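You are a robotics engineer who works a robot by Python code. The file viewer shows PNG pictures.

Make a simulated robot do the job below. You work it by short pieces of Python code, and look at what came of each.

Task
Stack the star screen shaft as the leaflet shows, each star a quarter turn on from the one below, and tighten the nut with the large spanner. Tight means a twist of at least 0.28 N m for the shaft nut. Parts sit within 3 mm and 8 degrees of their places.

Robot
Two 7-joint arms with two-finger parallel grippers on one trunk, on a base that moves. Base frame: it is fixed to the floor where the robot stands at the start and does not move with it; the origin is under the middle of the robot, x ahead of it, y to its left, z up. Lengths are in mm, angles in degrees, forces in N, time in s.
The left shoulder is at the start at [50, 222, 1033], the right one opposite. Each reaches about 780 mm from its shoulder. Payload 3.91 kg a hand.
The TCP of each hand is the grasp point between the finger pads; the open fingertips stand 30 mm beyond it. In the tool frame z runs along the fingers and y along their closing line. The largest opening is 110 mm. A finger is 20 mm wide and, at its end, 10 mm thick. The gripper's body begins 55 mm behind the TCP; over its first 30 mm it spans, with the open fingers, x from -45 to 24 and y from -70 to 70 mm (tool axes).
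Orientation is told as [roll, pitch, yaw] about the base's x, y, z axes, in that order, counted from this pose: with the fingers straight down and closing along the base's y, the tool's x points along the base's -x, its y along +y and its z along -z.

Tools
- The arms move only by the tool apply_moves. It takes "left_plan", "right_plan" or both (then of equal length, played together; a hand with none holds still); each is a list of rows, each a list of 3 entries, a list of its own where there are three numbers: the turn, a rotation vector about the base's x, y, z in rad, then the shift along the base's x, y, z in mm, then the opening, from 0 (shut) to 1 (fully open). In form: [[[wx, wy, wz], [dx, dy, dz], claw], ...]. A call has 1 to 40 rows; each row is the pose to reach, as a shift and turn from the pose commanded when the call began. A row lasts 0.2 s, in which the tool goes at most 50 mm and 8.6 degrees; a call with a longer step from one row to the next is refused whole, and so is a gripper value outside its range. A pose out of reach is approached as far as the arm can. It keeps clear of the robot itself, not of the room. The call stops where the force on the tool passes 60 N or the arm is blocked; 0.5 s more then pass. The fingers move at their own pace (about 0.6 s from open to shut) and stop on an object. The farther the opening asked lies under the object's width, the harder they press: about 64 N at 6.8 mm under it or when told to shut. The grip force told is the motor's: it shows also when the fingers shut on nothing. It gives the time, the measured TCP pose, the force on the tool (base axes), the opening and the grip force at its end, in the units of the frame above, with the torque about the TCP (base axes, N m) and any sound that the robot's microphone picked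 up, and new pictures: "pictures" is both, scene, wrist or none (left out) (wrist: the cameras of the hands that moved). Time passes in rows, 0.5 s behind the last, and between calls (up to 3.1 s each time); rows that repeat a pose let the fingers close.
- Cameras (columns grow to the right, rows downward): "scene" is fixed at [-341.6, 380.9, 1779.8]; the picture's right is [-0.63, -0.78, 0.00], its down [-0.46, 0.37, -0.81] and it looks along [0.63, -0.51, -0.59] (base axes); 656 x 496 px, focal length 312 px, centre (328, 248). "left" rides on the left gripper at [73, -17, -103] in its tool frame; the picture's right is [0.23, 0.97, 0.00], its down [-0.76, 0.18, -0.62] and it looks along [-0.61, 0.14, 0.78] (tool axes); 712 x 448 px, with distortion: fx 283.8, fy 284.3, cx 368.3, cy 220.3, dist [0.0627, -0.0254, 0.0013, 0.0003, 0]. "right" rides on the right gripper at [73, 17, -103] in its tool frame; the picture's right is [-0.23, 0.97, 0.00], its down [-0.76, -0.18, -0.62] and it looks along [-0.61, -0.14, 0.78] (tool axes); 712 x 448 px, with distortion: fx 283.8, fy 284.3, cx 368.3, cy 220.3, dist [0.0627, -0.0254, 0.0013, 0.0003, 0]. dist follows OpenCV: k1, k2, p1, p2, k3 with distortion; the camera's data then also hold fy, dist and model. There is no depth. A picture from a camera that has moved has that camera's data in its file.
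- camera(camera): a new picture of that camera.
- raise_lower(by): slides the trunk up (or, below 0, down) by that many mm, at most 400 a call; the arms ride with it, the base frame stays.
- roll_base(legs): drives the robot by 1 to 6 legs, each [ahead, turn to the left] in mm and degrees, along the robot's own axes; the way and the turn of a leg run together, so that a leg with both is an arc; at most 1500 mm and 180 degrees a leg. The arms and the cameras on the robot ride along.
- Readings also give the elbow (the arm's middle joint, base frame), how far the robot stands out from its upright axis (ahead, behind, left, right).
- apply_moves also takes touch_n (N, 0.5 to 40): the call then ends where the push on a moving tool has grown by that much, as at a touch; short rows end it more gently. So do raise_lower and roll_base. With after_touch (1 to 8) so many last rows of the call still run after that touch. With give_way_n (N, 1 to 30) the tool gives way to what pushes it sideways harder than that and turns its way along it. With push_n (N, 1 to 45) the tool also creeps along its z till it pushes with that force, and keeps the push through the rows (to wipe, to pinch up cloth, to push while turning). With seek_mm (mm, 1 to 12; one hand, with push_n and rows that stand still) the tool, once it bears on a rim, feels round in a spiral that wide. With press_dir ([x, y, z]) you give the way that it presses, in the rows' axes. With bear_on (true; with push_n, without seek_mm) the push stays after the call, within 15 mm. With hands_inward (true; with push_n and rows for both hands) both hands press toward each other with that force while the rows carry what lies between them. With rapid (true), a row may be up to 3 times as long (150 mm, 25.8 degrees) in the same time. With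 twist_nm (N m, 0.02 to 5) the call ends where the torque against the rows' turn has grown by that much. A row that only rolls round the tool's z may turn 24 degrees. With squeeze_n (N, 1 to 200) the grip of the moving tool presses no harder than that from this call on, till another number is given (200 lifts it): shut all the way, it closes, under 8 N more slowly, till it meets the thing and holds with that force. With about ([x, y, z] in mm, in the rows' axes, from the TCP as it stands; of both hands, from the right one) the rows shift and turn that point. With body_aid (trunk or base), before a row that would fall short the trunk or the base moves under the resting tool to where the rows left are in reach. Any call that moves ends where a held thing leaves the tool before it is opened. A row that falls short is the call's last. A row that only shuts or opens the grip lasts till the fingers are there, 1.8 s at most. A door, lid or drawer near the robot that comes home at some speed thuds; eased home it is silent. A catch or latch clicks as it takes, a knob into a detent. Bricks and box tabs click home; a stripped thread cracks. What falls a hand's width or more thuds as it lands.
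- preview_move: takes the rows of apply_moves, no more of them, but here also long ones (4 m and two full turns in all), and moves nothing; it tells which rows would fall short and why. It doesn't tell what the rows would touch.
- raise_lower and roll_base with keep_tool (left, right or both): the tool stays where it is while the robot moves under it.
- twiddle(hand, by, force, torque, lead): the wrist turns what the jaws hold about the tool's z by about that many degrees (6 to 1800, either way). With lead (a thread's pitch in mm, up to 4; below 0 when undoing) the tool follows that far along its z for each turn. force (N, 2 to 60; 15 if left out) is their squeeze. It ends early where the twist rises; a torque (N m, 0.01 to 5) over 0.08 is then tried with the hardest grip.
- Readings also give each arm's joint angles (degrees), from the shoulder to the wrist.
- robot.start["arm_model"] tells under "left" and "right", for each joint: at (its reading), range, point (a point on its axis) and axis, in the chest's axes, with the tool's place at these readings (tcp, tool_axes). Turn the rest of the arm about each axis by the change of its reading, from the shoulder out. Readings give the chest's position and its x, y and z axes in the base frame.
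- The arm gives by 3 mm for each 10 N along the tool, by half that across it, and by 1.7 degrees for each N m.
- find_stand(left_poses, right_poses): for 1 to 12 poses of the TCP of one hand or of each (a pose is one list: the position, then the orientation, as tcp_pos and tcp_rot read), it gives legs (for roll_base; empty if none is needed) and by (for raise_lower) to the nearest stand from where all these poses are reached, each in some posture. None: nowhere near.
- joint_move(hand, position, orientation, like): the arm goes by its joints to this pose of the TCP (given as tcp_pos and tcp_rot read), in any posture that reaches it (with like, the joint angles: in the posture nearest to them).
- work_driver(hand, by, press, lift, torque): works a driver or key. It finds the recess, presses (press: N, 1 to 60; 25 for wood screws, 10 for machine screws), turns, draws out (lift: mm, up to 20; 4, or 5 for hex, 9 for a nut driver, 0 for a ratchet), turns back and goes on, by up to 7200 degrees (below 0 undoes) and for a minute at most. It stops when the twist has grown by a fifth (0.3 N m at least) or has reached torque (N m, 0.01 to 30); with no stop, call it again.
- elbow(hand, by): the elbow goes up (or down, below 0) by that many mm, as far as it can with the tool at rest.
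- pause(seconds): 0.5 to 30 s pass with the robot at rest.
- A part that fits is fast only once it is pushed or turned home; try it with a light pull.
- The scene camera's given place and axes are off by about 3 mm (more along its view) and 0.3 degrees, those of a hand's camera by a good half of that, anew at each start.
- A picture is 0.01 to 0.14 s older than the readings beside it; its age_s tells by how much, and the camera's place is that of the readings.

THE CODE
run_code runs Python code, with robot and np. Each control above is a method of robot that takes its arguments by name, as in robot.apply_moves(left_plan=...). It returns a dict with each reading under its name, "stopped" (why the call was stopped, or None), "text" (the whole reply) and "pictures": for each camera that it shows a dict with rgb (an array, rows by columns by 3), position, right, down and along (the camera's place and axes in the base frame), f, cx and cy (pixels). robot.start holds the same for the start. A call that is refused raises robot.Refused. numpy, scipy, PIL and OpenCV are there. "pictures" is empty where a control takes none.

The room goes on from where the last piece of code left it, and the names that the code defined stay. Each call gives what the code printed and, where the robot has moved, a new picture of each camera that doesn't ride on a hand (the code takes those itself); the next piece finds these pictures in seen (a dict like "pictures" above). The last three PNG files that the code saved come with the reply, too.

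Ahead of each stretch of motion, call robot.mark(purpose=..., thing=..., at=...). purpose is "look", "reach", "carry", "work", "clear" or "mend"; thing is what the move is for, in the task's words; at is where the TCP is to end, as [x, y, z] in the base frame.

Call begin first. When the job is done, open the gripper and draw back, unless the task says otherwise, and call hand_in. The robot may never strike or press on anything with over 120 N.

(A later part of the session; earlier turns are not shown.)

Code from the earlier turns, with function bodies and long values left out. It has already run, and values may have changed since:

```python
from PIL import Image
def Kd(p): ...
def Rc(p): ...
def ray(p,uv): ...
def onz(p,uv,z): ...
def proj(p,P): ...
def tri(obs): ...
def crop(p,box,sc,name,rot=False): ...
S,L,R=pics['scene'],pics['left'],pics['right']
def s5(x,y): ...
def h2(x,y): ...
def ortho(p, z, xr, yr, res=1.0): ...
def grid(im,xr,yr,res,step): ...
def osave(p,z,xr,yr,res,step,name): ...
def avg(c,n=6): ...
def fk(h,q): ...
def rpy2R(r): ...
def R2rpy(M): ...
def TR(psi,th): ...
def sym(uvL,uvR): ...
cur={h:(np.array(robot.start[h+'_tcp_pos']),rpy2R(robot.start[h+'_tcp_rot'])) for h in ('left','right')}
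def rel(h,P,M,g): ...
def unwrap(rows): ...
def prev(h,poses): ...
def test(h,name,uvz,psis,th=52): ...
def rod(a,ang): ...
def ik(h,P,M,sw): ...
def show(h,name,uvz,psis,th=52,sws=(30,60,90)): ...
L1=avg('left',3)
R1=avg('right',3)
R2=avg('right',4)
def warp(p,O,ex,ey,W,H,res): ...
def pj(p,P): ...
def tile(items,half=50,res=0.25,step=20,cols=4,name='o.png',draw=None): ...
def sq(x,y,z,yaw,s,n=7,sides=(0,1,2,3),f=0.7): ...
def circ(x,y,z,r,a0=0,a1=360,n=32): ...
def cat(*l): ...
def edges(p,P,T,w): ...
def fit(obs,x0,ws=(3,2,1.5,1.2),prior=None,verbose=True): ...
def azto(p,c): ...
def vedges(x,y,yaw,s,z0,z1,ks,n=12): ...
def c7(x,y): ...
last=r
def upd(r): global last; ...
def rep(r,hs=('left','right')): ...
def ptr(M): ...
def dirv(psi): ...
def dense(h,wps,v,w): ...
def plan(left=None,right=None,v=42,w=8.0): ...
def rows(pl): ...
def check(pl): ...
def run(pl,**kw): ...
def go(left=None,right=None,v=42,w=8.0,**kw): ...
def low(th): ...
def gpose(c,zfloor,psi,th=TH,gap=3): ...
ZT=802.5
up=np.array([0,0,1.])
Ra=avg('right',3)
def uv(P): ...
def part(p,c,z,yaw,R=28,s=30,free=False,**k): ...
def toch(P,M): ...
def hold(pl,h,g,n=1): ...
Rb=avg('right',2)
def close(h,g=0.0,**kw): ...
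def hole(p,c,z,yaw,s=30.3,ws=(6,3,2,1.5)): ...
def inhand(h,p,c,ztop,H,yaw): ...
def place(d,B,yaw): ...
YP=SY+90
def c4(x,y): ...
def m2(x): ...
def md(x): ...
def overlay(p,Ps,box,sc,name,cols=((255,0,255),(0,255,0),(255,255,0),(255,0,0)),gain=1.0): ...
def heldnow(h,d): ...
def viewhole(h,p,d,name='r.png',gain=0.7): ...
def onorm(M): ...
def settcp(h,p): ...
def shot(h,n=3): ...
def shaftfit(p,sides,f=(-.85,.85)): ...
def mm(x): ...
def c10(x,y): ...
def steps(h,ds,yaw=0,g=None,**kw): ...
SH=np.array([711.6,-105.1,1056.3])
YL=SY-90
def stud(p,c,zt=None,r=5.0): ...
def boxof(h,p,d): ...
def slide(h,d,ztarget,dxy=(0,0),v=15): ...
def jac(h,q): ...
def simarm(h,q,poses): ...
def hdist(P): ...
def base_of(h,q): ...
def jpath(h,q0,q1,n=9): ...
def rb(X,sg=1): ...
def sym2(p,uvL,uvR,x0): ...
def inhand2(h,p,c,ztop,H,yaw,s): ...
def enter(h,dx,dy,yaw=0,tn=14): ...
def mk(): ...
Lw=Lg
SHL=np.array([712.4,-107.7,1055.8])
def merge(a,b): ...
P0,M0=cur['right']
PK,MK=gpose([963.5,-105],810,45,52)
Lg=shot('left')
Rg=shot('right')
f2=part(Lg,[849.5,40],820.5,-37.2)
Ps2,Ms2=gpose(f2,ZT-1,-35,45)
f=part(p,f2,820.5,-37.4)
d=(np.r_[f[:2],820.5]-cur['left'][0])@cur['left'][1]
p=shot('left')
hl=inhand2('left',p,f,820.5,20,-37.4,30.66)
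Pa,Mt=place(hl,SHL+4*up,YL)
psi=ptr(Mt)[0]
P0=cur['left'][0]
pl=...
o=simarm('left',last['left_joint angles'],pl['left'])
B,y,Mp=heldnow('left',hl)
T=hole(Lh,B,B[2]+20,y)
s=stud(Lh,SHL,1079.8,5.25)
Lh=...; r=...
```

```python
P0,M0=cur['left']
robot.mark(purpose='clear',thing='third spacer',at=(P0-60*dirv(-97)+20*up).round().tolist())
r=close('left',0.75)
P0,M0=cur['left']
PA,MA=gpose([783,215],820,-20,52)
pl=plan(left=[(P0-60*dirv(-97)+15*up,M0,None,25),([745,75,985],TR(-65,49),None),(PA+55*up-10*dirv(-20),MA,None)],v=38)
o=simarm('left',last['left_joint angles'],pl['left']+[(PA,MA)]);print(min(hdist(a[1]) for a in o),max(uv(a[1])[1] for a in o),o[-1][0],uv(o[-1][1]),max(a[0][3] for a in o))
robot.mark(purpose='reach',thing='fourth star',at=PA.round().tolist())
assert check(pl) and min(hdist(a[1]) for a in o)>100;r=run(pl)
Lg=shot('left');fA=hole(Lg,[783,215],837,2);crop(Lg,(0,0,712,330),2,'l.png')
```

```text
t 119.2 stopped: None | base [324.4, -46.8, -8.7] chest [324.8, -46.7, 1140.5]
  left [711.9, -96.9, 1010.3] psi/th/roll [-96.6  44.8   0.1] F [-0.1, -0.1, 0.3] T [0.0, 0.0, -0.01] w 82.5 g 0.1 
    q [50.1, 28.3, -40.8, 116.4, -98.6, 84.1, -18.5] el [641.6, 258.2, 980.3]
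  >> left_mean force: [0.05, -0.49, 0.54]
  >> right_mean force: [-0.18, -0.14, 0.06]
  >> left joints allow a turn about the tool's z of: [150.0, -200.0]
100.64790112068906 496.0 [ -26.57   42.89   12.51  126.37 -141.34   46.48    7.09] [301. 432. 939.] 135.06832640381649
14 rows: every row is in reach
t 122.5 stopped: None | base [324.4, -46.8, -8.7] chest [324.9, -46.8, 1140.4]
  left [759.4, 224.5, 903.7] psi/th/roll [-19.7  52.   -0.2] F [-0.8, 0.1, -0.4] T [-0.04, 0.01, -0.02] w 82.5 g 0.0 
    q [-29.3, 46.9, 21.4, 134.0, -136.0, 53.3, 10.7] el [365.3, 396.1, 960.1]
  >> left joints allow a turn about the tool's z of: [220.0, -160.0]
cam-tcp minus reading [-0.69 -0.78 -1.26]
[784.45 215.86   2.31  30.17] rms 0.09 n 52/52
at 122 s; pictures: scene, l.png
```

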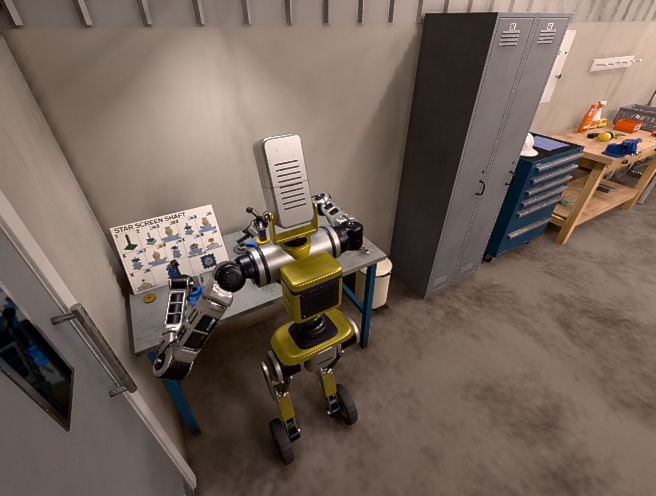

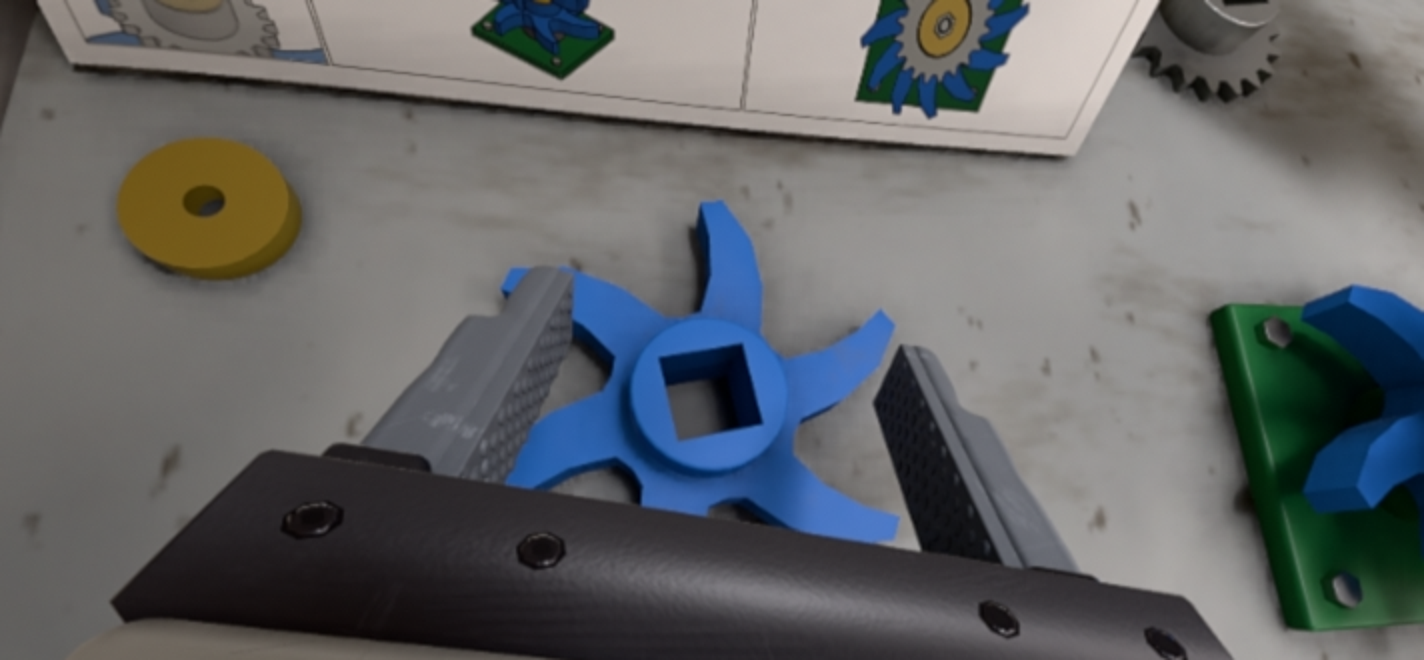

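```python
Lw2=Lg
PA,MA=gpose(fA,820,-20,52);PA[2]=cur['left'][0][2]-54
r=go(left=[(PA+20*up,MA,None),(PA,MA,None)],v=16)
p=shot('left');f=hole(p,fA,836.5,2.3);d=(np.r_[f[:2],836.5]-cur['left'][0])@cur['left'][1];print(d)
assert abs(d[1])<3
r=close('left')
p=shot('left');hl=inhand2('left',p,f,836.5,36,2.3,30.4)
Pa,Mt=place(hl,SHL+4*up,YL);psi=ptr(Mt)[0];print(psi)
P0=cur['left'][0]
robot.mark(purpose='carry',thing='fourth star',at=place(hl,[SHL[0],SHL[1],998],YL)[0].round().tolist())
pl=plan(left=[(P0+35*up,None,None,25),([778,135,985],TR(-65,52),None),(Pa+28*up-120*dirv(-110),TR(psi+18,52),None),(Pa+42*up-45*dirv(-110),Mt,None),(Pa+30*up,Mt,None,20),(Pa,Mt,None,14)],v=42)
o=simarm('left',last['left_joint angles'],pl['left']);print(min(hdist(a[1]) for a in o),max(uv(a[1])[1] for a in o),o[-1][0])
print([(int(np.hypot(*(P+M@hl['b']-SH)[:2])),int((P+M@hl['b'])[2])) for P,M,g in pl['left']])
assert check(pl) and min(hdist(a[1]) for a in o)>98;r=run(pl)
Lh=shot('left',4);viewhole('left',Lh,hl,'l.png');crop(Lh,(0,0,712,330),2,'l0.png')
B,y,Mp=heldnow('left',hl);T=hole(Lh,B,B[2]+36,y);s=stud(Lh,SHL,1079.8,5.25);print(s[:2]-T[:2])
```

```text
6 rows: every row is in reach
t 124.2 stopped: None | base [324.4, -46.8, -8.7] chest [323.8, -47.4, 1141.7]
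  left [772.9, 218.9, 849.3] psi/th/roll [-19.8  52.   -0.2] F [-0.7, -0.1, -0.3] T [0.01, 0.01, 0.01] w 82.5 g 0.0 
    q [-26.3, 44.6, 11.7, 125.8, -141.8, 45.5, 8.7] el [369.3, 385.6, 943.9]
  >> left joints allow a turn about the tool's z of: [220.0, -140.0]
cam-tcp minus reading [-0.04  1.08 -0.19]
[785.78 216.13   2.31  30.51] rms 0.11 n 52/52
[-1.71 -0.73 18.36]
t 125.1 stopped: None | base [324.4, -46.8, -8.7] chest [323.9, -47.4, 1141.7]
  left [773.0, 219.2, 849.3] psi/th/roll [-19.8  52.   -0.2] F [-0.5, 0.1, -0.3] T [0.02, 0.0, -0.02] w 54.5 g 64.3 
    q [-26.3, 44.6, 11.7, 125.8, -141.6, 45.5, 8.7] el [369.3, 385.6, 943.9]
  >> left_mean force: [-0.19, -0.16, -0.08]
  >> right_mean force: [-0.02, -0.14, -0.02]
  >> left joints allow a turn about the tool's z of: [220.0, -140.0]
cam-tcp minus reading [-0.02  1.   -0.19]
[785.85 216.51   2.41  30.53] rms 0.11 n 52/52
ztop 837.0806709783275
[785.66 216.65   2.42  30.4 ] rms 0.12 n 52/52
bottom in tool [-29.87  -0.84  39.84] dyaw 22.31218052252254
-121.16218052252256
90.13878188659973 509.0 [ 66.24  23.1  -39.36  97.12 -71.31  93.8  -39.69]
[(330, 811), (330, 830), (326, 850), (315, 867), (300, 882), (281, 898), (261, 915), (241, 935), (221, 962), (198, 999), (173, 1036), (146, 1068), (119, 1087), (86, 1096), (52, 1101), (27, 1100), (5, 1095), (2, 1088), (2, 1076), (2, 1065), (2, 1059)]
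21 rows: every row is in reach
Traceback (most recent call last):
  File "code59", line 15, in <module>
    assert check(pl) and min(hdist(a[1]) for a in o)>98;r=run(pl)
           ^^^^^^^^^^^^^^^^^^^^^^^^^^^^^^^^^^^^^^^^^^^^
AssertionError
at 125 s; pictures: scene
```

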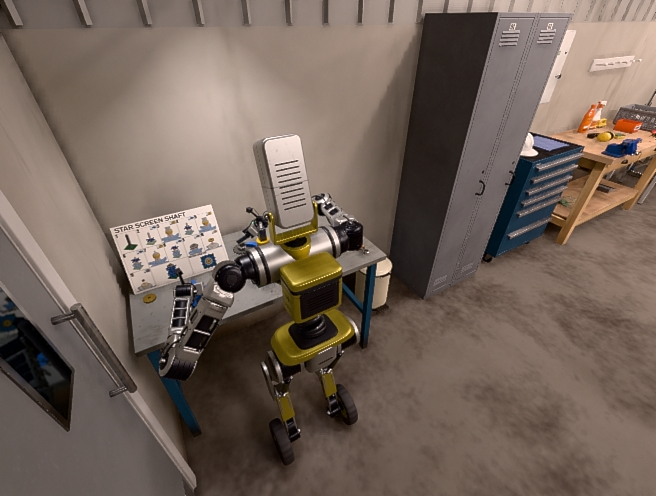

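```python
pl=plan(left=[(P0+22*up+[6,-4,0],None,None,22),([808,160,905],TR(-62,52),None),([785,100,1035],TR(-88,52),None),(Pa+30*up-120*dirv(-112),TR(psi+12,52),None),(Pa+42*up-45*dirv(-112),Mt,None),(Pa+30*up,Mt,None,20),(Pa,Mt,None,14)],v=42)
o=simarm('left',last['left_joint angles'],pl['left']);print(min(hdist(a[1]) for a in o),max(uv(a[1])[1] for a in o),o[-1][0])
print([(int(np.hypot(*(P+M@hl['b']-SH)[:2])),int((P+M@hl['b'])[2]),int(uv(P+M@hl['b'])[0]+88-875-0.62*((P+M@hl['b'])[2]-802))) for P,M,g in pl['left']])
ok=check(pl) and min(hdist(a[1]) for a in o)>100 and max(uv(P+M@hl['b'])[0]+88-875-0.62*((P+M@hl['b'])[2]-802) for P,M,g in pl['left'])<-15
if ok:
    r=run(pl)
    Lh=shot('left',4);viewhole('left',Lh,hl,'l.png');crop(Lh,(0,0,712,330),2,'l0.png')
    B,y,Mp=heldnow('left',hl);T=hole(Lh,B,B[2]+36,y);s=stud(Lh,SHL,1079.8,5.25);print(s[:2]-T[:2])
```

```text
102.08329931972223 491.0 [ 65.58  22.34 -38.22  97.12 -72.14  94.74 -39.38]
[(329, 810, -47), (327, 824, -50), (320, 832, -48), (312, 837, -43), (302, 841, -39), (291, 845, -36), (279, 853, -36), (265, 869, -47), (247, 904, -73), (228, 945, -105), (208, 983, -135), (185, 1019, -162), (160, 1055, -187), (131, 1083, -208), (96, 1095, -223), (53, 1101, -238), (25, 1100, -245), (4, 1095, -246), (2, 1087, -244), (2, 1076, -236), (2, 1065, -230), (2, 1059, -226)]
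22 rows: every row is in reach
t 129.9 stopped: None | base [324.4, -46.8, -8.7] chest [324.0, -47.4, 1141.7]
  left [719.4, -96.4, 1109.0] psi/th/roll [-121.6   51.9    0.1] F [-0.2, -0.3, -2.1] T [0.03, -0.02, -0.02] w 54.5 g 64.0 
    q [66.9, 22.8, -39.5, 96.5, -71.1, 94.4, -39.7] el [681.7, 222.7, 1045.0]
  >> left joints allow a turn about the tool's z of: [130.0, -270.0]
cam-tcp minus reading [ 0.7   0.32 -1.35]
bottom [ 714.03 -107.58 1059.58] yaw -99.06 axis [ 0. -0.  1.]
[ 714.09 -107.7   -99.02   30.47] rms 0.18 n 52/52
[ 712.08 -107.11    5.13] rms 0.16 n 28/28
[-2.01  0.59]
at 130 s; pictures: scene, l.png, l0.png
```

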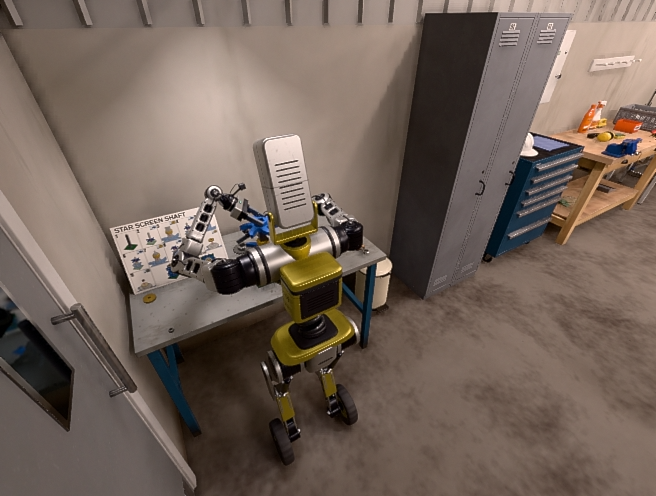

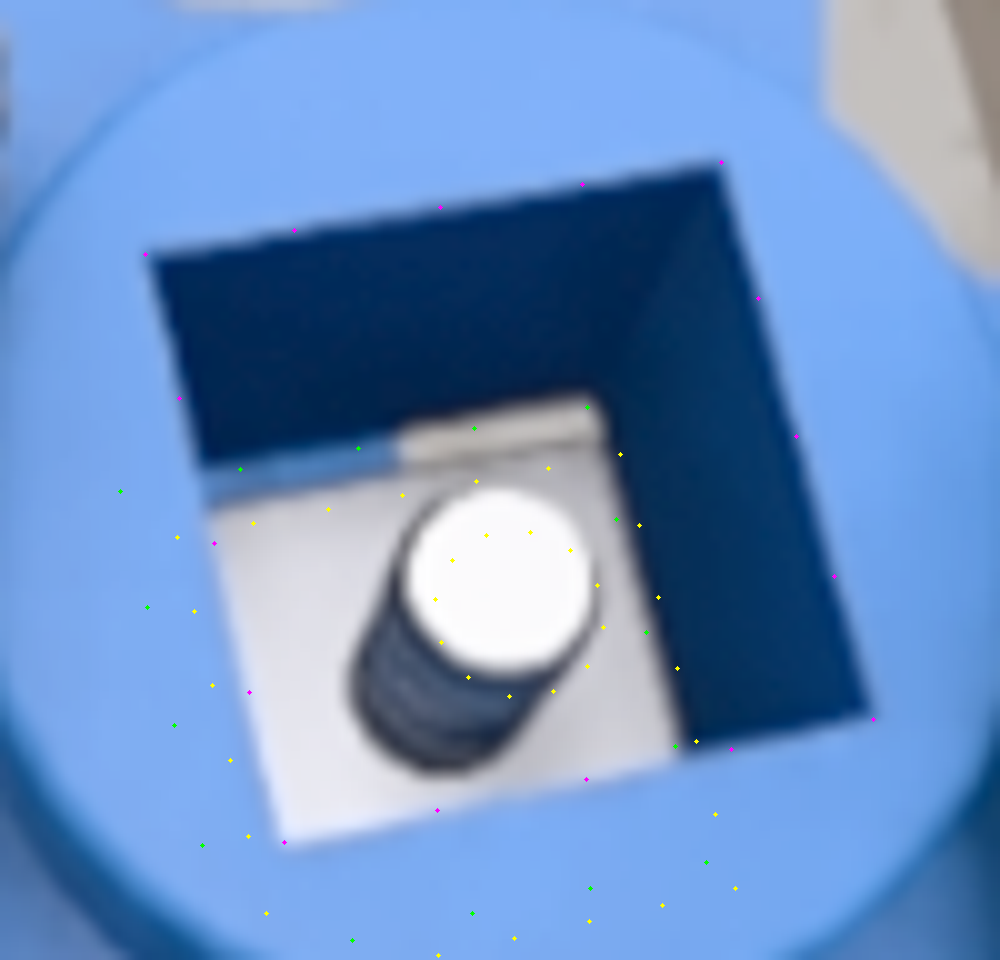

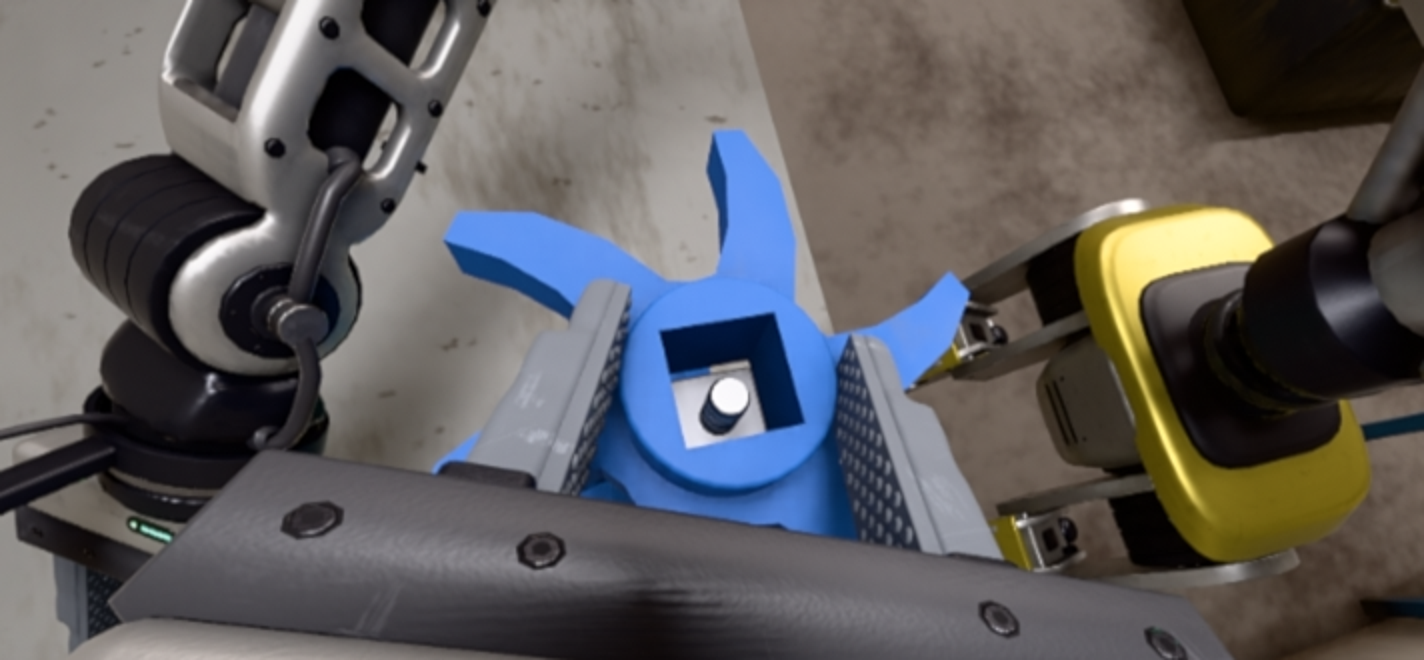

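```python
r=enter('left',-1.8,0.65,0.15)
if not r['stopped']:
    Fx=np.array(r['left_force'][:2]);r=slide('left',hl,997.5,np.clip(0.2*Fx,-.8,.8))
    Lh=shot('left',4);crop(Lh,(0,0,712,330),2,'l.png')
else:
    Lh=shot('left',4);viewhole('left',Lh,hl,'l.png')
```

```text
t 133.0 stopped: None | base [324.4, -46.8, -8.7] chest [324.8, -47.3, 1142.3]
  left [718.9, -95.5, 1070.1] psi/th/roll [-121.3   51.8   -0.2] F [4.0, 0.3, 0.7] T [-0.01, -0.12, 0.03] w 54.5 g 64.2 
    q [60.7, 24.0, -39.7, 99.2, -74.6, 92.7, -42.8] el [675.4, 233.4, 1016.6]
  >> left joints allow a turn about the tool's z of: [130.0, -280.0]
t 134.0 stopped: None | base [324.4, -46.7, -8.7] chest [324.6, -47.0, 1142.2]
  left [717.8, -96.9, 1055.0] psi/th/roll [-121.1   51.7   -0.1] F [0.6, 1.2, 1.1] T [0.08, -0.04, 0.01] w 54.5 g 64.1 
    q [58.8, 24.4, -40.4, 99.4, -75.6, 91.9, -44.3] el [666.2, 235.9, 1011.3]
  >> left joints allow a turn about the tool's z of: [130.0, -280.0]
t 135.9 stopped: stopped in row 7 (left hand): the force on the tool changed by as much as was asked; the commanded pose now lies on the row's line, as far along as the tool got | base [324.4, -46.8, -8.7] chest [324.4, -47.3, 1142.2]
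  left [718.9, -93.8, 1047.3] psi/th/roll [-121.4   52.1   -0.2] F [0.5, 0.1, 0.9] T [0.01, 0.0, 0.0] w 54.5 g 63.9 
    q [57.8, 24.8, -40.4, 99.5, -75.8, 91.5, -45.4] el [665.4, 238.1, 1010.6]
  >> left joints allow a turn about the tool's z of: [120.0, -280.0]
  >> stopped in row 7 (left hand): the force on the tool changed by as much as was asked; the commanded pose now lies on the row's line, as far along as the tool got
bottom (array([ 712.94, -105.5 ,  999.26]), np.float64(-99.05094082317156))
cam-tcp minus reading [-0.88  0.02  0.37]
at 136 s; pictures: scene, l.png
```

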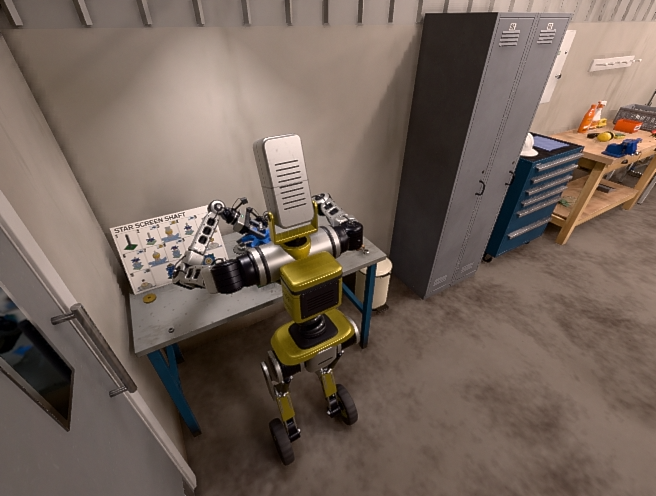

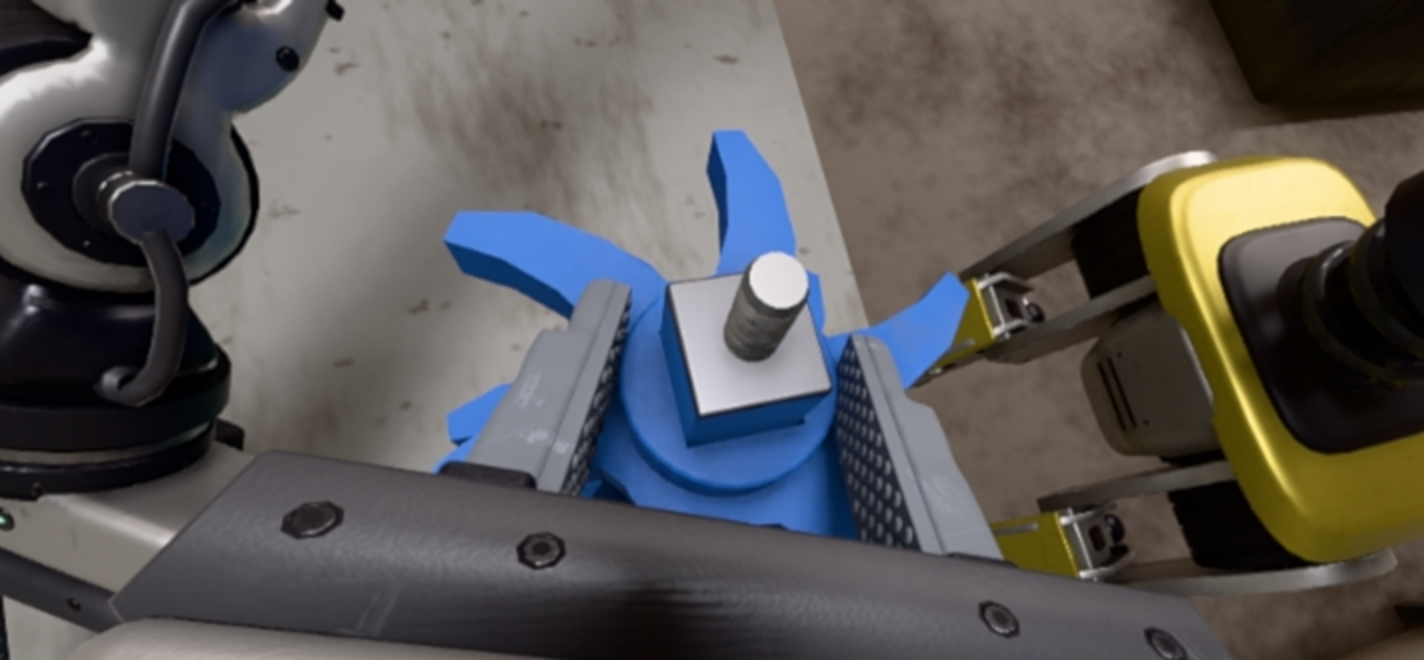

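```python
Rg=shot('right')
fK=hole(Rg,[963.5,-105],827.5,3.4)
print('sprocket',fit([(Rg,lambda x:cat(circ(fK[0],fK[1],827.5,x[0],-30,120,16),sq(fK[0],fK[1],x[1],fK[2],fK[3],7,(0,1),.5)))],[26,801.5]))
for p in (Ra,Rb,R2):
    f=hole(p,[963.5,-106],827.5,3.4);a=azto(p,f)
    print('  hub r, disc top',fit([(p,lambda x:cat(circ(f[0],f[1],827.5,x[0],a+120,a+240,12),circ(f[0],f[1],x[1],x[0],a-50,a+50,12)))],[26,809.5],verbose=False))
def wm(p): 
    a=azto(p,[884,371]);return lambda x:cat(circ(x[0],x[1],x[2],x[3],n=36),circ(x[0],x[1],x[2],x[4],n=16),circ(x[0],x[1],x[5],x[3],a-55,a+55,12))
print(tri([(Lw,h2(732,130)),(Lw2,h2(203,200))]))
for p,q in ((Lw,h2(732,130)),(Lw2,h2(203,200))):
    c=onz(p,q,809);print('washer',end=' ');fit([(p,wm(p))],[c[0],c[1],809,26,6.5,801],prior=[9,9,.01,9,9,9])
tile([(p,[652,354,811]) for p in (L,L1,R,R1)],half=20,res=0.12,step=10,cols=4)
```

```text
cam-tcp minus reading [-0.96 -0.77 -0.29]
[ 965.52 -105.11    3.76   30.11] rms 0.08 n 52/52
[ 27.45 801.99] rms 0.14 n 30/30
sprocket [ 27.45 801.99]
[ 964.99 -106.83    3.49   30.17] rms 0.14 n 52/52
  hub r, disc top [ 27.02 808.21]
[ 965.29 -104.69    3.67   30.31] rms 0.10 n 52/52
  hub r, disc top [ 26.88 808.  ]
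[ 957.39 -110.26    4.84   41.36] rms 0.47 n 47/52
  hub r, disc top [ 22.09 811.21]
(array([889.9, 377.4, 807. ]), [array([0. , 0.5]), array([-0.3, -0.5])])
washer [888.25 377.64 809.    26.04   6.22 800.09] rms 0.14 n 62/64
washer [887.53 375.73 809.    25.79   6.29 800.05] rms 0.15 n 64/64
at 136 s; pictures: o.png
```

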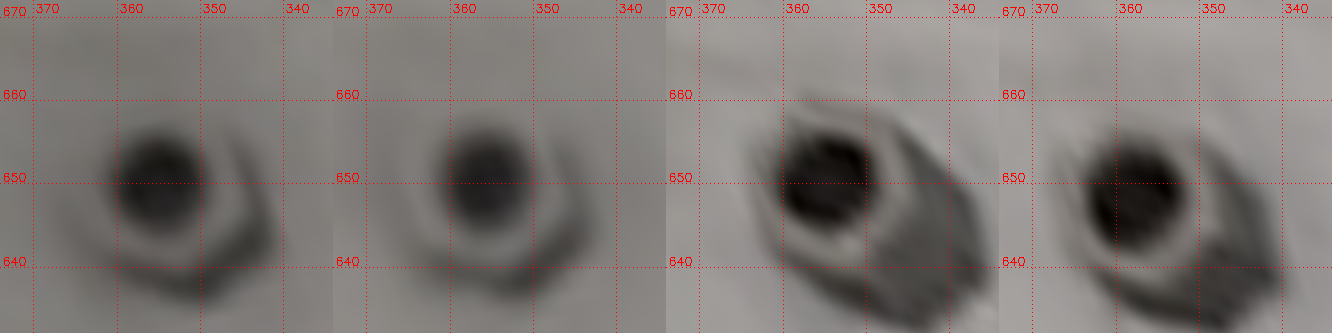

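```python
ZT=801
P0,M0=cur['left']
robot.mark(purpose='clear',thing='fourth star',at=(P0-60*dirv(-121)+20*up).round().tolist())
r=close('left',0.75)
P0,M0=cur['left'];cur['right']=Rg['tcp']
PK,MK=gpose(fK,807.5,45,52);PK[2]=cur['right'][0][2]-56
FO=9.5;PW,MW=gpose([888,376.5],ZT,-30,32,1.5);FO=14
pl=plan(left=[(P0-60*dirv(-121)+18*up,M0,None,25),([795,140,1000],TR(-80,42),None),(PW+55*up-22*dirv(-30),MW,0.68)],right=[(PK+20*up,MK,None),(PK,MK,None)],v=42)
o=simarm('left',last['left_joint angles'],pl['left']+[(PW,MW)]);print(min(hdist(a[1]) for a in o),max(uv(a[1])[1] for a in o),o[-1][0],uv(o[-1][1]),uv(o[-1][2]))
print('body v',[uv(PW+MW@np.array(b)) for b in [(-45,-70,-55),(-45,-70,-95),(24,-70,-55),(108,-45,-108),(10,-50,30)]])
robot.mark(purpose='reach',thing='sprocket',at=PK.round().tolist())
assert check(pl) and min(hdist(a[1]) for a in o)>100
```

```text
t 136.6 stopped: None | base [324.4, -46.8, -8.7] chest [324.4, -47.3, 1142.2]
  left [718.9, -93.8, 1047.3] psi/th/roll [-121.4   52.1   -0.2] F [0.1, -0.4, -0.4] T [0.03, 0.03, 0.0] w 82.8 g 0.0 
    q [57.8, 24.8, -40.4, 99.5, -75.8, 91.5, -45.4] el [665.4, 238.1, 1010.6]
  >> left_mean force: [-0.14, -0.33, 0.34]
  >> right_mean force: [0.06, -0.24, -0.16]
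  >> left joints allow a turn about the tool's z of: [120.0, -280.0]
125.39936203984452 519.0 [ 18.93  67.79 -21.75  74.42 -92.6   55.47 -33.9 ] [ 436.  498. 1035.] [717. 548. 994.]
body v [array([773., 602., 856.]), array([753., 609., 890.]), array([828., 581., 893.]), array([859., 542., 982.]), array([851., 550., 813.])]
17 rows: every row is in reach
at 137 s; pictures: scene
```

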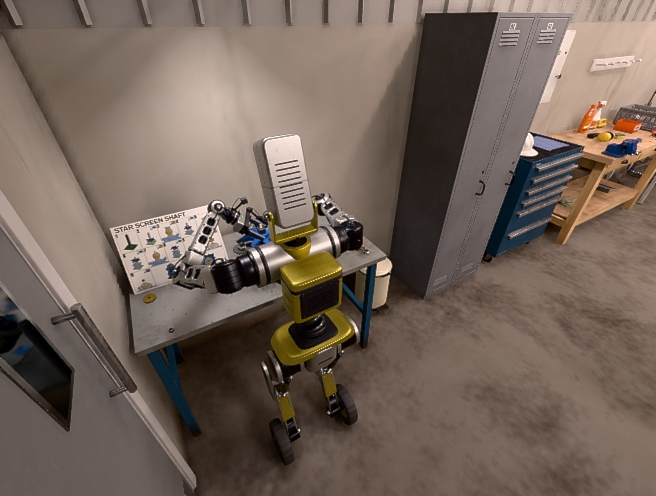

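```python
FO=9.5;PW,MW=gpose([888,376.5],ZT,-5,32,1.5);FO=14
pl=plan(left=[(P0-60*dirv(-121)+18*up,M0,None,25),([800,140,970],TR(-65,42),None),(PW+55*up-22*dirv(-5),MW,0.68)],right=[(PK+20*up,MK,None),(PK,MK,None)],v=42)
o=simarm('left',last['left_joint angles'],pl['left']+[(PW,MW)]);print(min(hdist(a[1]) for a in o),max(uv(a[1])[1] for a in o),o[-1][0],uv(o[-1][1]),uv(o[-1][2]))
def corners(P,M,g=0.75):
    w=g*55;return np.array([P+M@np.array(b) for s in (1,-1) for b in [(-45,70*s,-55),(-45,70*s,-95),(24,70*s,-55),(-10,(w+10)*s,30),(10,(w+10)*s,30),(-10,(w+18)*s,0),(108,45*s,-108)]])
def clear(ps):
    C=np.vstack([corners(*q) for q in ps]);d=np.hypot(*(C-SH)[:,:2].T);U=np.array([uv(c) for c in C])
    m=C[:,2]<1020
    lf=(U[:,1]>135)&(U[:,2]<1070)
    return dict(stack=d[m].min().round() if m.any() else None,vmax=U[:,1].max(),leaflet=(875+0.62*(U[lf,2]-802)-U[lf,0]).min().round() if lf.any() else None,zmin=C[:,2].min().round())
print(clear(pl['left']+[(PW,MW,0.68)]))
assert check(pl) and min(hdist(a[1]) for a in o)>100 and clear(pl['left'])['stack']>105
r=run(pl)
Lg=shot('left');Rg=shot('right')
f=hole(Rg,fK,827,3.7);d=(np.r_[f[:2],827]-cur['right'][0])@cur['right'][1];print(d)
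crop(Lg,(0,0,712,330),2,'l.png');crop(Rg,(0,0,712,330),2,'r.png')
```

```text
118.70130580579136 522.0 [  14.43   69.75  -22.21   85.98 -114.56   50.54    9.98] [ 425.  502. 1040.] [710. 501. 994.]
{'stack': np.float64(115.0), 'vmax': np.float64(577.0), 'leaflet': np.float64(44.0), 'zmin': np.float64(802.0)}
20 rows: every row is in reach
t 141.0 stopped: None | base [324.4, -46.8, -8.7] chest [324.4, -47.3, 1142.2]
  left [854.0, 378.4, 887.9] psi/th/roll [-4.7 31.6  0.1] F [1.0, -0.1, -0.2] T [-0.02, -0.02, -0.03] w 76.8 g 0.0 
    q [9.4, 84.0, -21.0, 95.8, -105.7, 48.5, 16.3] el [477.8, 451.1, 1107.4]
  right [956.2, -115.0, 837.7] psi/th/roll [44.8 52.   0. ] F [0.3, 0.1, -0.4] T [-0.01, 0.0, -0.03] w 82.5 g 0.1 
    q [75.9, 9.7, -105.2, 50.5, -61.0, 18.4, -34.6] el [615.4, -352.5, 1064.5]
  >> left joints allow a turn about the tool's z of: [190.0, -200.0]
  >> right joints allow a turn about the tool's z of: [270.0, -140.0]
cam-tcp minus reading [-0.5   0.4   0.11]
cam-tcp minus reading [ 0.5  -0.77  0.4 ]
[ 966.31 -105.88    3.7    30.31] rms 0.07 n 52/52
[-0.28 -0.26 17.7 ]
at 141 s; pictures: scene, l.png, r.png
```

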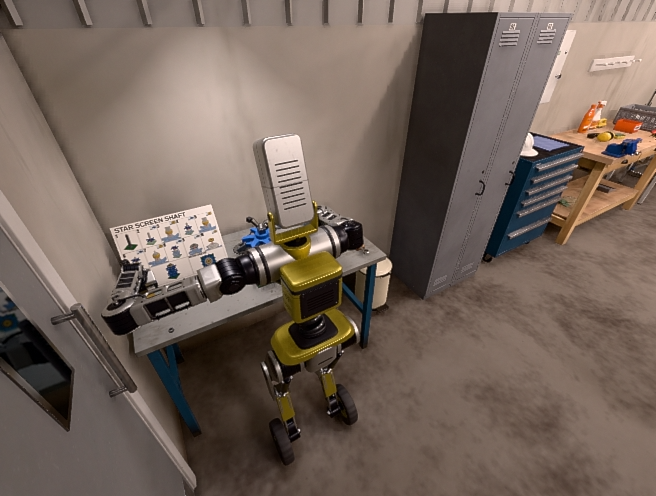

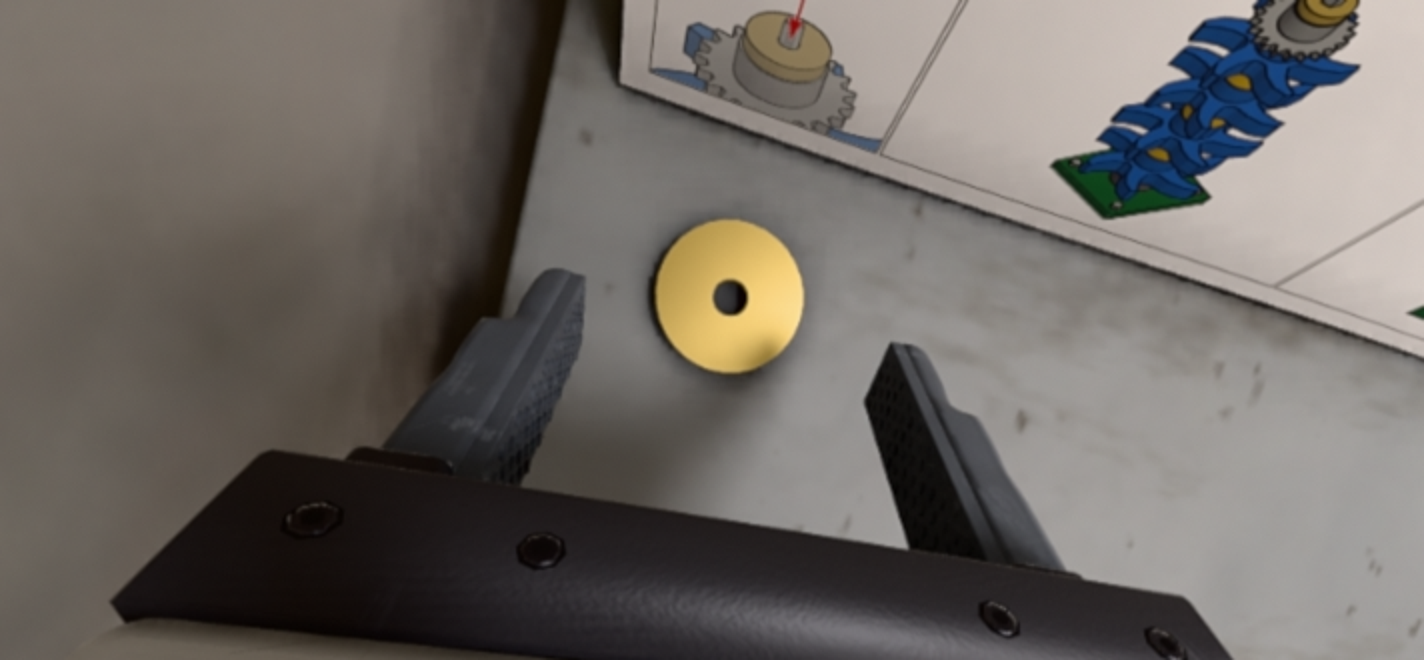

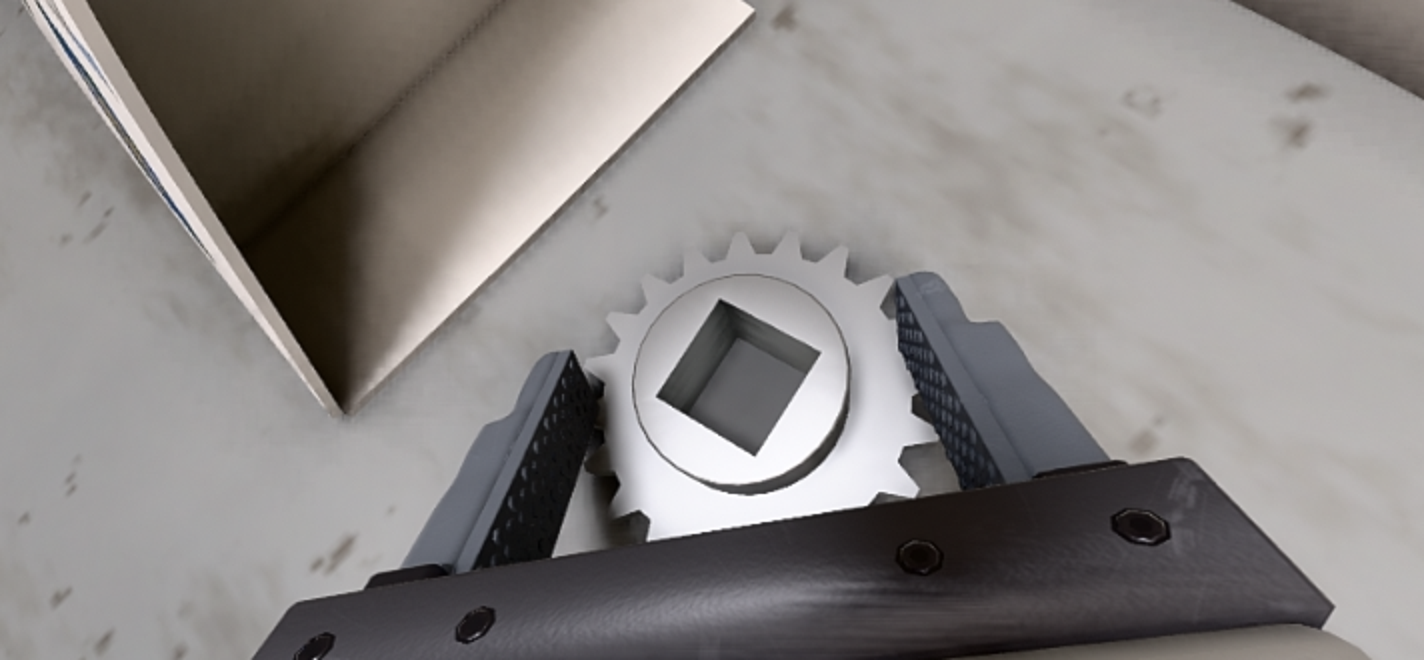

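```python
Lw3=Lg
r=close('right')
p=shot('right');held=inhand2('right',p,f,827,26,3.7,30.4)
Pa,Mt=place(held,SH+4*up,YP);psi=ptr(Mt)[0];print(psi)
P1=cur['right'][0]
robot.mark(purpose='carry',thing='sprocket',at=place(held,[SH[0],SH[1],1034],YP)[0].round().tolist())
pl=plan(right=[(P1+45*up,None,None,25),([890,-150,1030],TR(80,52),None),(Pa+42*up-55*dirv(160),Mt,None),(Pa+30*up,Mt,None,20),(Pa,Mt,None,14)],v=42)
print(clear(pl['right']),[(int(np.hypot(*(P+M@held['b']-SH)[:2])),int((P+M@held['b'])[2])) for P,M,g in pl['right']])
assert check(pl) and clear(pl['right'])['stack']>105
r=run(pl)
Rh=shot('right',4);viewhole('right',Rh,held,gain=1.3)
B,y,Mp=heldnow('right',held);T=hole(Rh,B,B[2]+26,y);s=stud(Rh,SH,1080.8);print(s[:2]-T[:2])
```

```text
t 142.1 stopped: None | base [324.4, -46.8, -8.7] chest [324.4, -47.3, 1142.2]
  right [956.2, -115.0, 837.6] psi/th/roll [44.8 52.   0. ] F [0.3, -0.2, -0.1] T [0.01, -0.03, 0.04] w 55.1 g 63.7 
    q [75.9, 9.8, -105.2, 50.5, -61.0, 18.4, -34.6] el [615.4, -352.5, 1064.5]
  >> left_mean force: [0.03, -0.09, 0.22]
  >> right_mean force: [0.25, -0.11, -0.06]
  >> right joints allow a turn about the tool's z of: [270.0, -140.0]
cam-tcp minus reading [ 0.4  -0.77  0.4 ]
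[ 966.11 -105.81    3.71   30.32] rms 0.08 n 52/52
ztop 826.6429073262158
[ 966.17 -105.68    3.7    30.4 ] rms 0.08 n 52/52
bottom in tool [-20.91  -0.44  33.93] dyaw -41.058654542777035
122.20865454277703
{'stack': np.float64(127.0), 'vmax': np.float64(63.0), 'leaflet': None, 'zmin': np.float64(820.0)} [(254, 809), (254, 828), (253, 854), (244, 886), (227, 920), (208, 954), (188, 985), (168, 1010), (146, 1037), (121, 1063), (96, 1084), (72, 1098), (51, 1102), (27, 1099), (6, 1094), (0, 1088), (0, 1076), (0, 1066), (0, 1060)]
19 rows: every row is in reach
t 146.2 stopped: None | base [324.4, -46.8, -8.7] chest [324.6, -47.5, 1142.4]
  right [718.6, -116.9, 1096.3] psi/th/roll [122.3  51.8   0. ] F [-0.2, -0.8, -5.0] T [-0.06, -0.05, -0.01] w 55.1 g 64.4 
    q [93.4, 27.3, -81.5, 82.8, -38.4, 85.4, -72.8] el [589.8, -436.5, 1162.9]
  >> right joints allow a turn about the tool's z of: [280.0, -110.0]
cam-tcp minus reading [ 0.19 -0.12  1.49]
bottom [ 711.03 -105.66 1060.39] yaw 81.23 axis [-0.  0.  1.]
[ 711.08 -105.63   81.21   30.3 ] rms 0.09 n 52/52
[ 710.88 -105.13    5.16] rms 0.20 n 28/28
[-0.2   0.49]
at 146 s; pictures: scene, r.png
```

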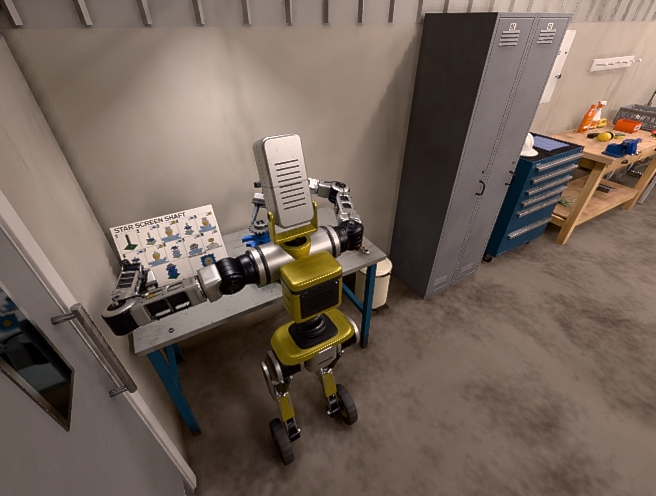

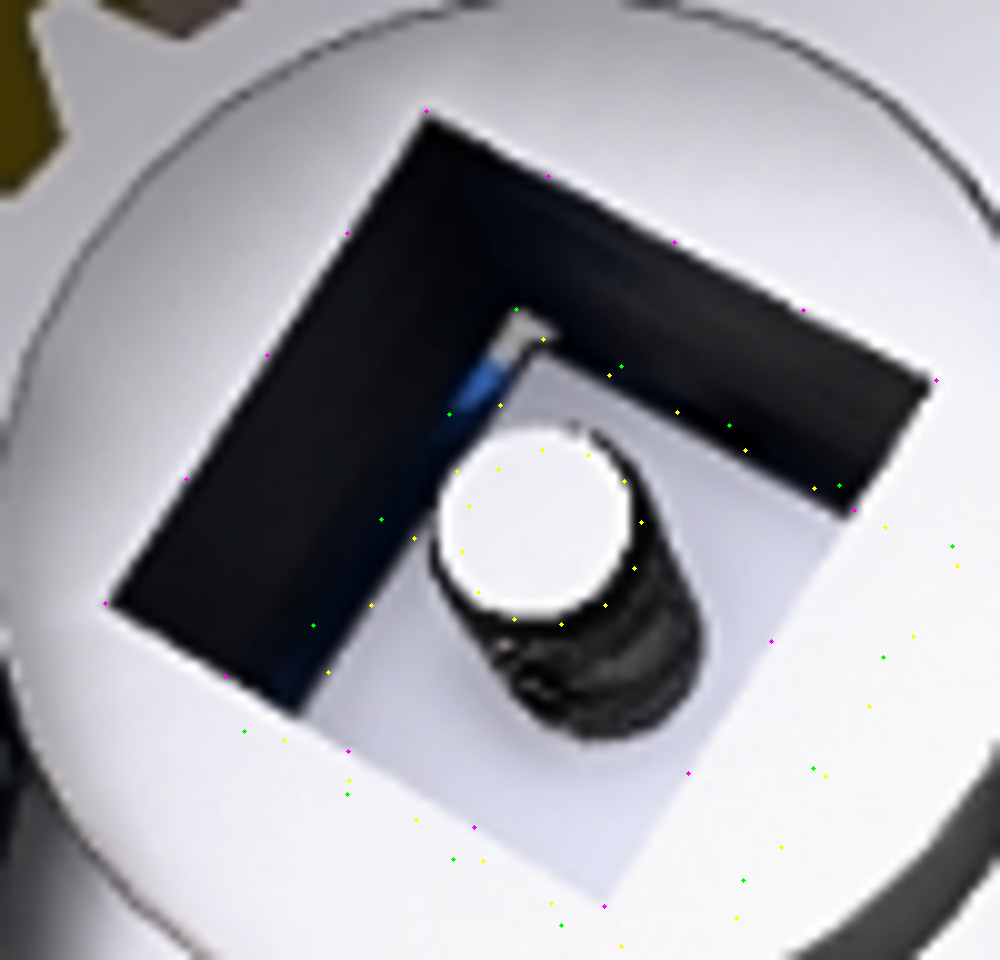

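```python
r=steps('right',[(-0.2,0.3,-z) for z in (0.5,1.5,2.8,4.5,7,10.5,15,19,22,24,25.5,27,28.5,30,31.5,33)],touch_n=13)
print(heldnow('right',held)[:2])
Rh=shot('right',4);viewhole('right',Rh,held,gain=1.0)
```

```text
t 149.9 stopped: stopped in row 16 (right hand): the force on the tool changed by as much as was asked; the commanded pose now lies on the row's line, as far along as the tool got | base [324.4, -46.8, -8.7] chest [324.4, -47.8, 1142.3]
  right [720.3, -116.1, 1072.4] psi/th/roll [122.5  51.9  -0.2] F [-0.9, -3.5, -4.4] T [-0.04, -0.01, 0.0] w 55.1 g 64.2 
    q [90.7, 27.6, -82.1, 83.3, -40.3, 84.0, -74.6] el [590.9, -434.8, 1150.5]
  >> right joints allow a turn about the tool's z of: [290.0, -110.0]
  >> stopped in row 16 (right hand): the force on the tool changed by as much as was asked; the commanded pose now lies on the row's line, as far along as the tool got
(array([ 712.41, -104.77, 1035.01]), np.float64(81.47777510771384))
cam-tcp minus reading [ 0.12 -0.16 -0.84]
bottom [ 712.53 -104.78 1034.22] yaw 81.27 axis [0. 0. 1.]
at 150 s; pictures: scene, r.png
```

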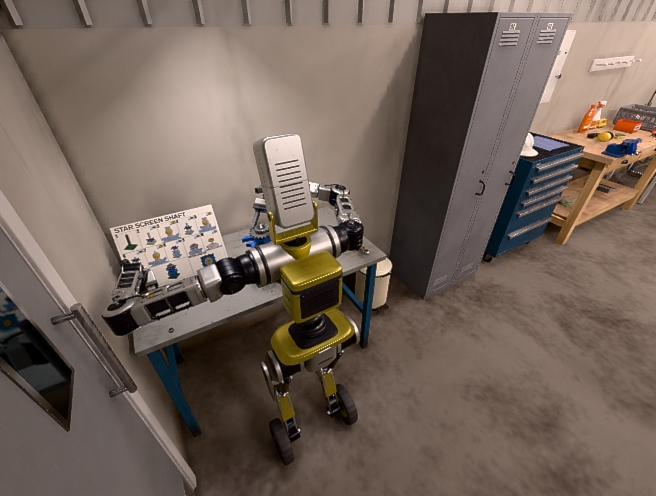

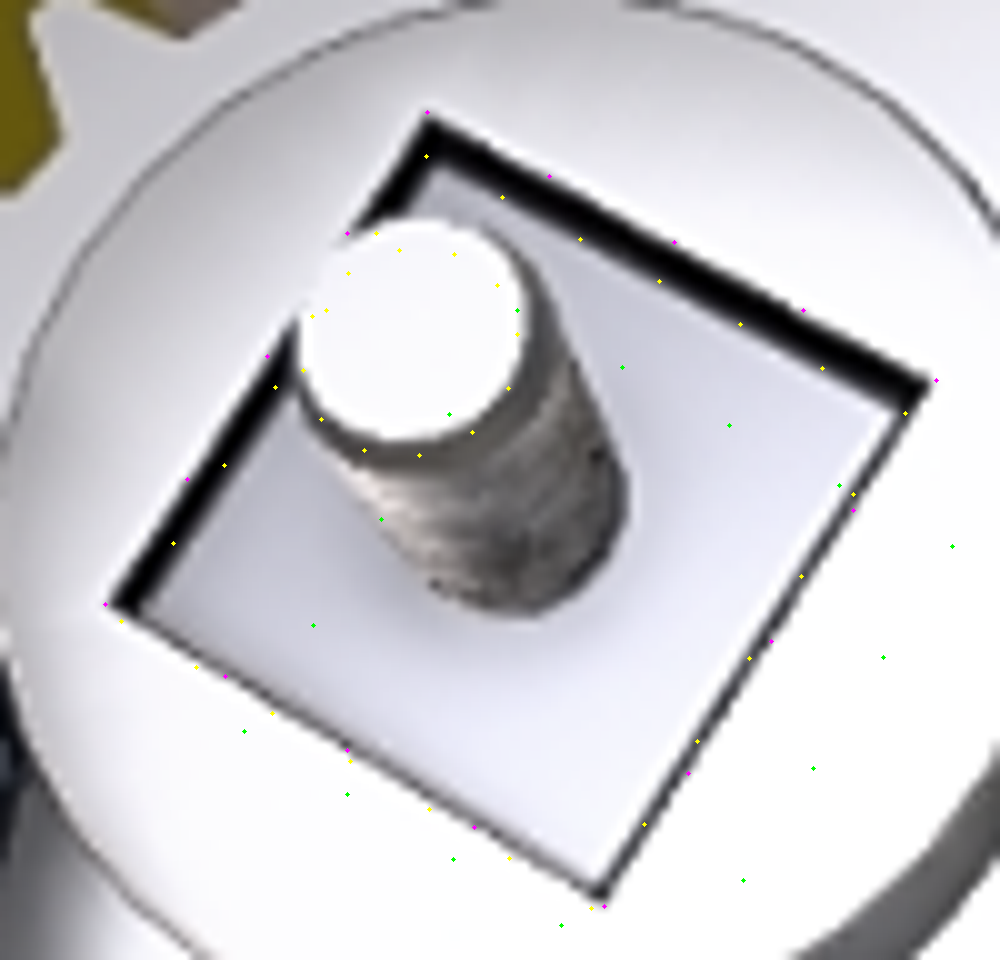

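```python
def r2(x,y): return ((1424-x)/2-.5,(660-y)/2-.5)
print('ring',tri([(R2,r2(1126,501)),(R,h2(338,466))]))
xr=(490,770);yr=(-660,-510)
ims=[grid(ortho(p,z,xr,yr,0.28),xr,yr,0.28,50) for p,z in ((R2,832),(R,832),(R1,832))]
Image.fromarray(np.hstack(ims)).save('o.png')
for ps,th in ((173,25),(173,0),(-7,30)):
    M=TR(ps,th);P=np.array([620,-575,855])
    for sw in (60,90,120):
        q,el=ik('right',*toch(P,M),sw);print(ps,th,sw,q.round(0))
for ps in (30,60,90,120,150):
    M=TR(ps,28);P=np.r_[SH[:2],1095]-85*dirv(ps)
    q,el=ik('right',*toch(P,M),100);print('shaft',ps,q.round(0))
```

```text
ring (array([ 525.7, -575.3,  819.1]), [array([ 0.8, -0. ]), array([-0.7,  0.1])])
173 25 60 [  35.   54.  -24.   75. -123.  122.  179.]
173 25 90 [  62.   67.  -72.   75.  -96.  104. -175.]
173 25 120 [ 103.   62. -134.   75.  -73.   86. -176.]
173 0 60 [   8.   59.    2.   96. -120.  102. -178.]
173 0 90 [  26.   80.  -36.   96. -100.   81. -170.]
173 0 120 [ 134.   74. -164.   96.  -80.   59. -170.]
-7 30 60 [ -23.   51.   29.  111. -122.   72.   -2.]
-7 30 90 [ -50.   72.   36.  111. -112.   50.   11.]
-7 30 120 [-161.   79.  127.  111. -106.   26.   24.]
shaft 30 [115.  39. -85. 134. -85.  76.  60.]
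shaft 60 [120.  48. -97. 124. -68.  64.   6.]
shaft 90 [ 116.   42. -100.  104.  -52.   71.  -41.]
shaft 120 [110.  28. -98.  80. -46.  89. -77.]
shaft 150 [ 106.    8.  -96.   52.  -49.  108. -109.]
at 150 s; pictures: o.png
```

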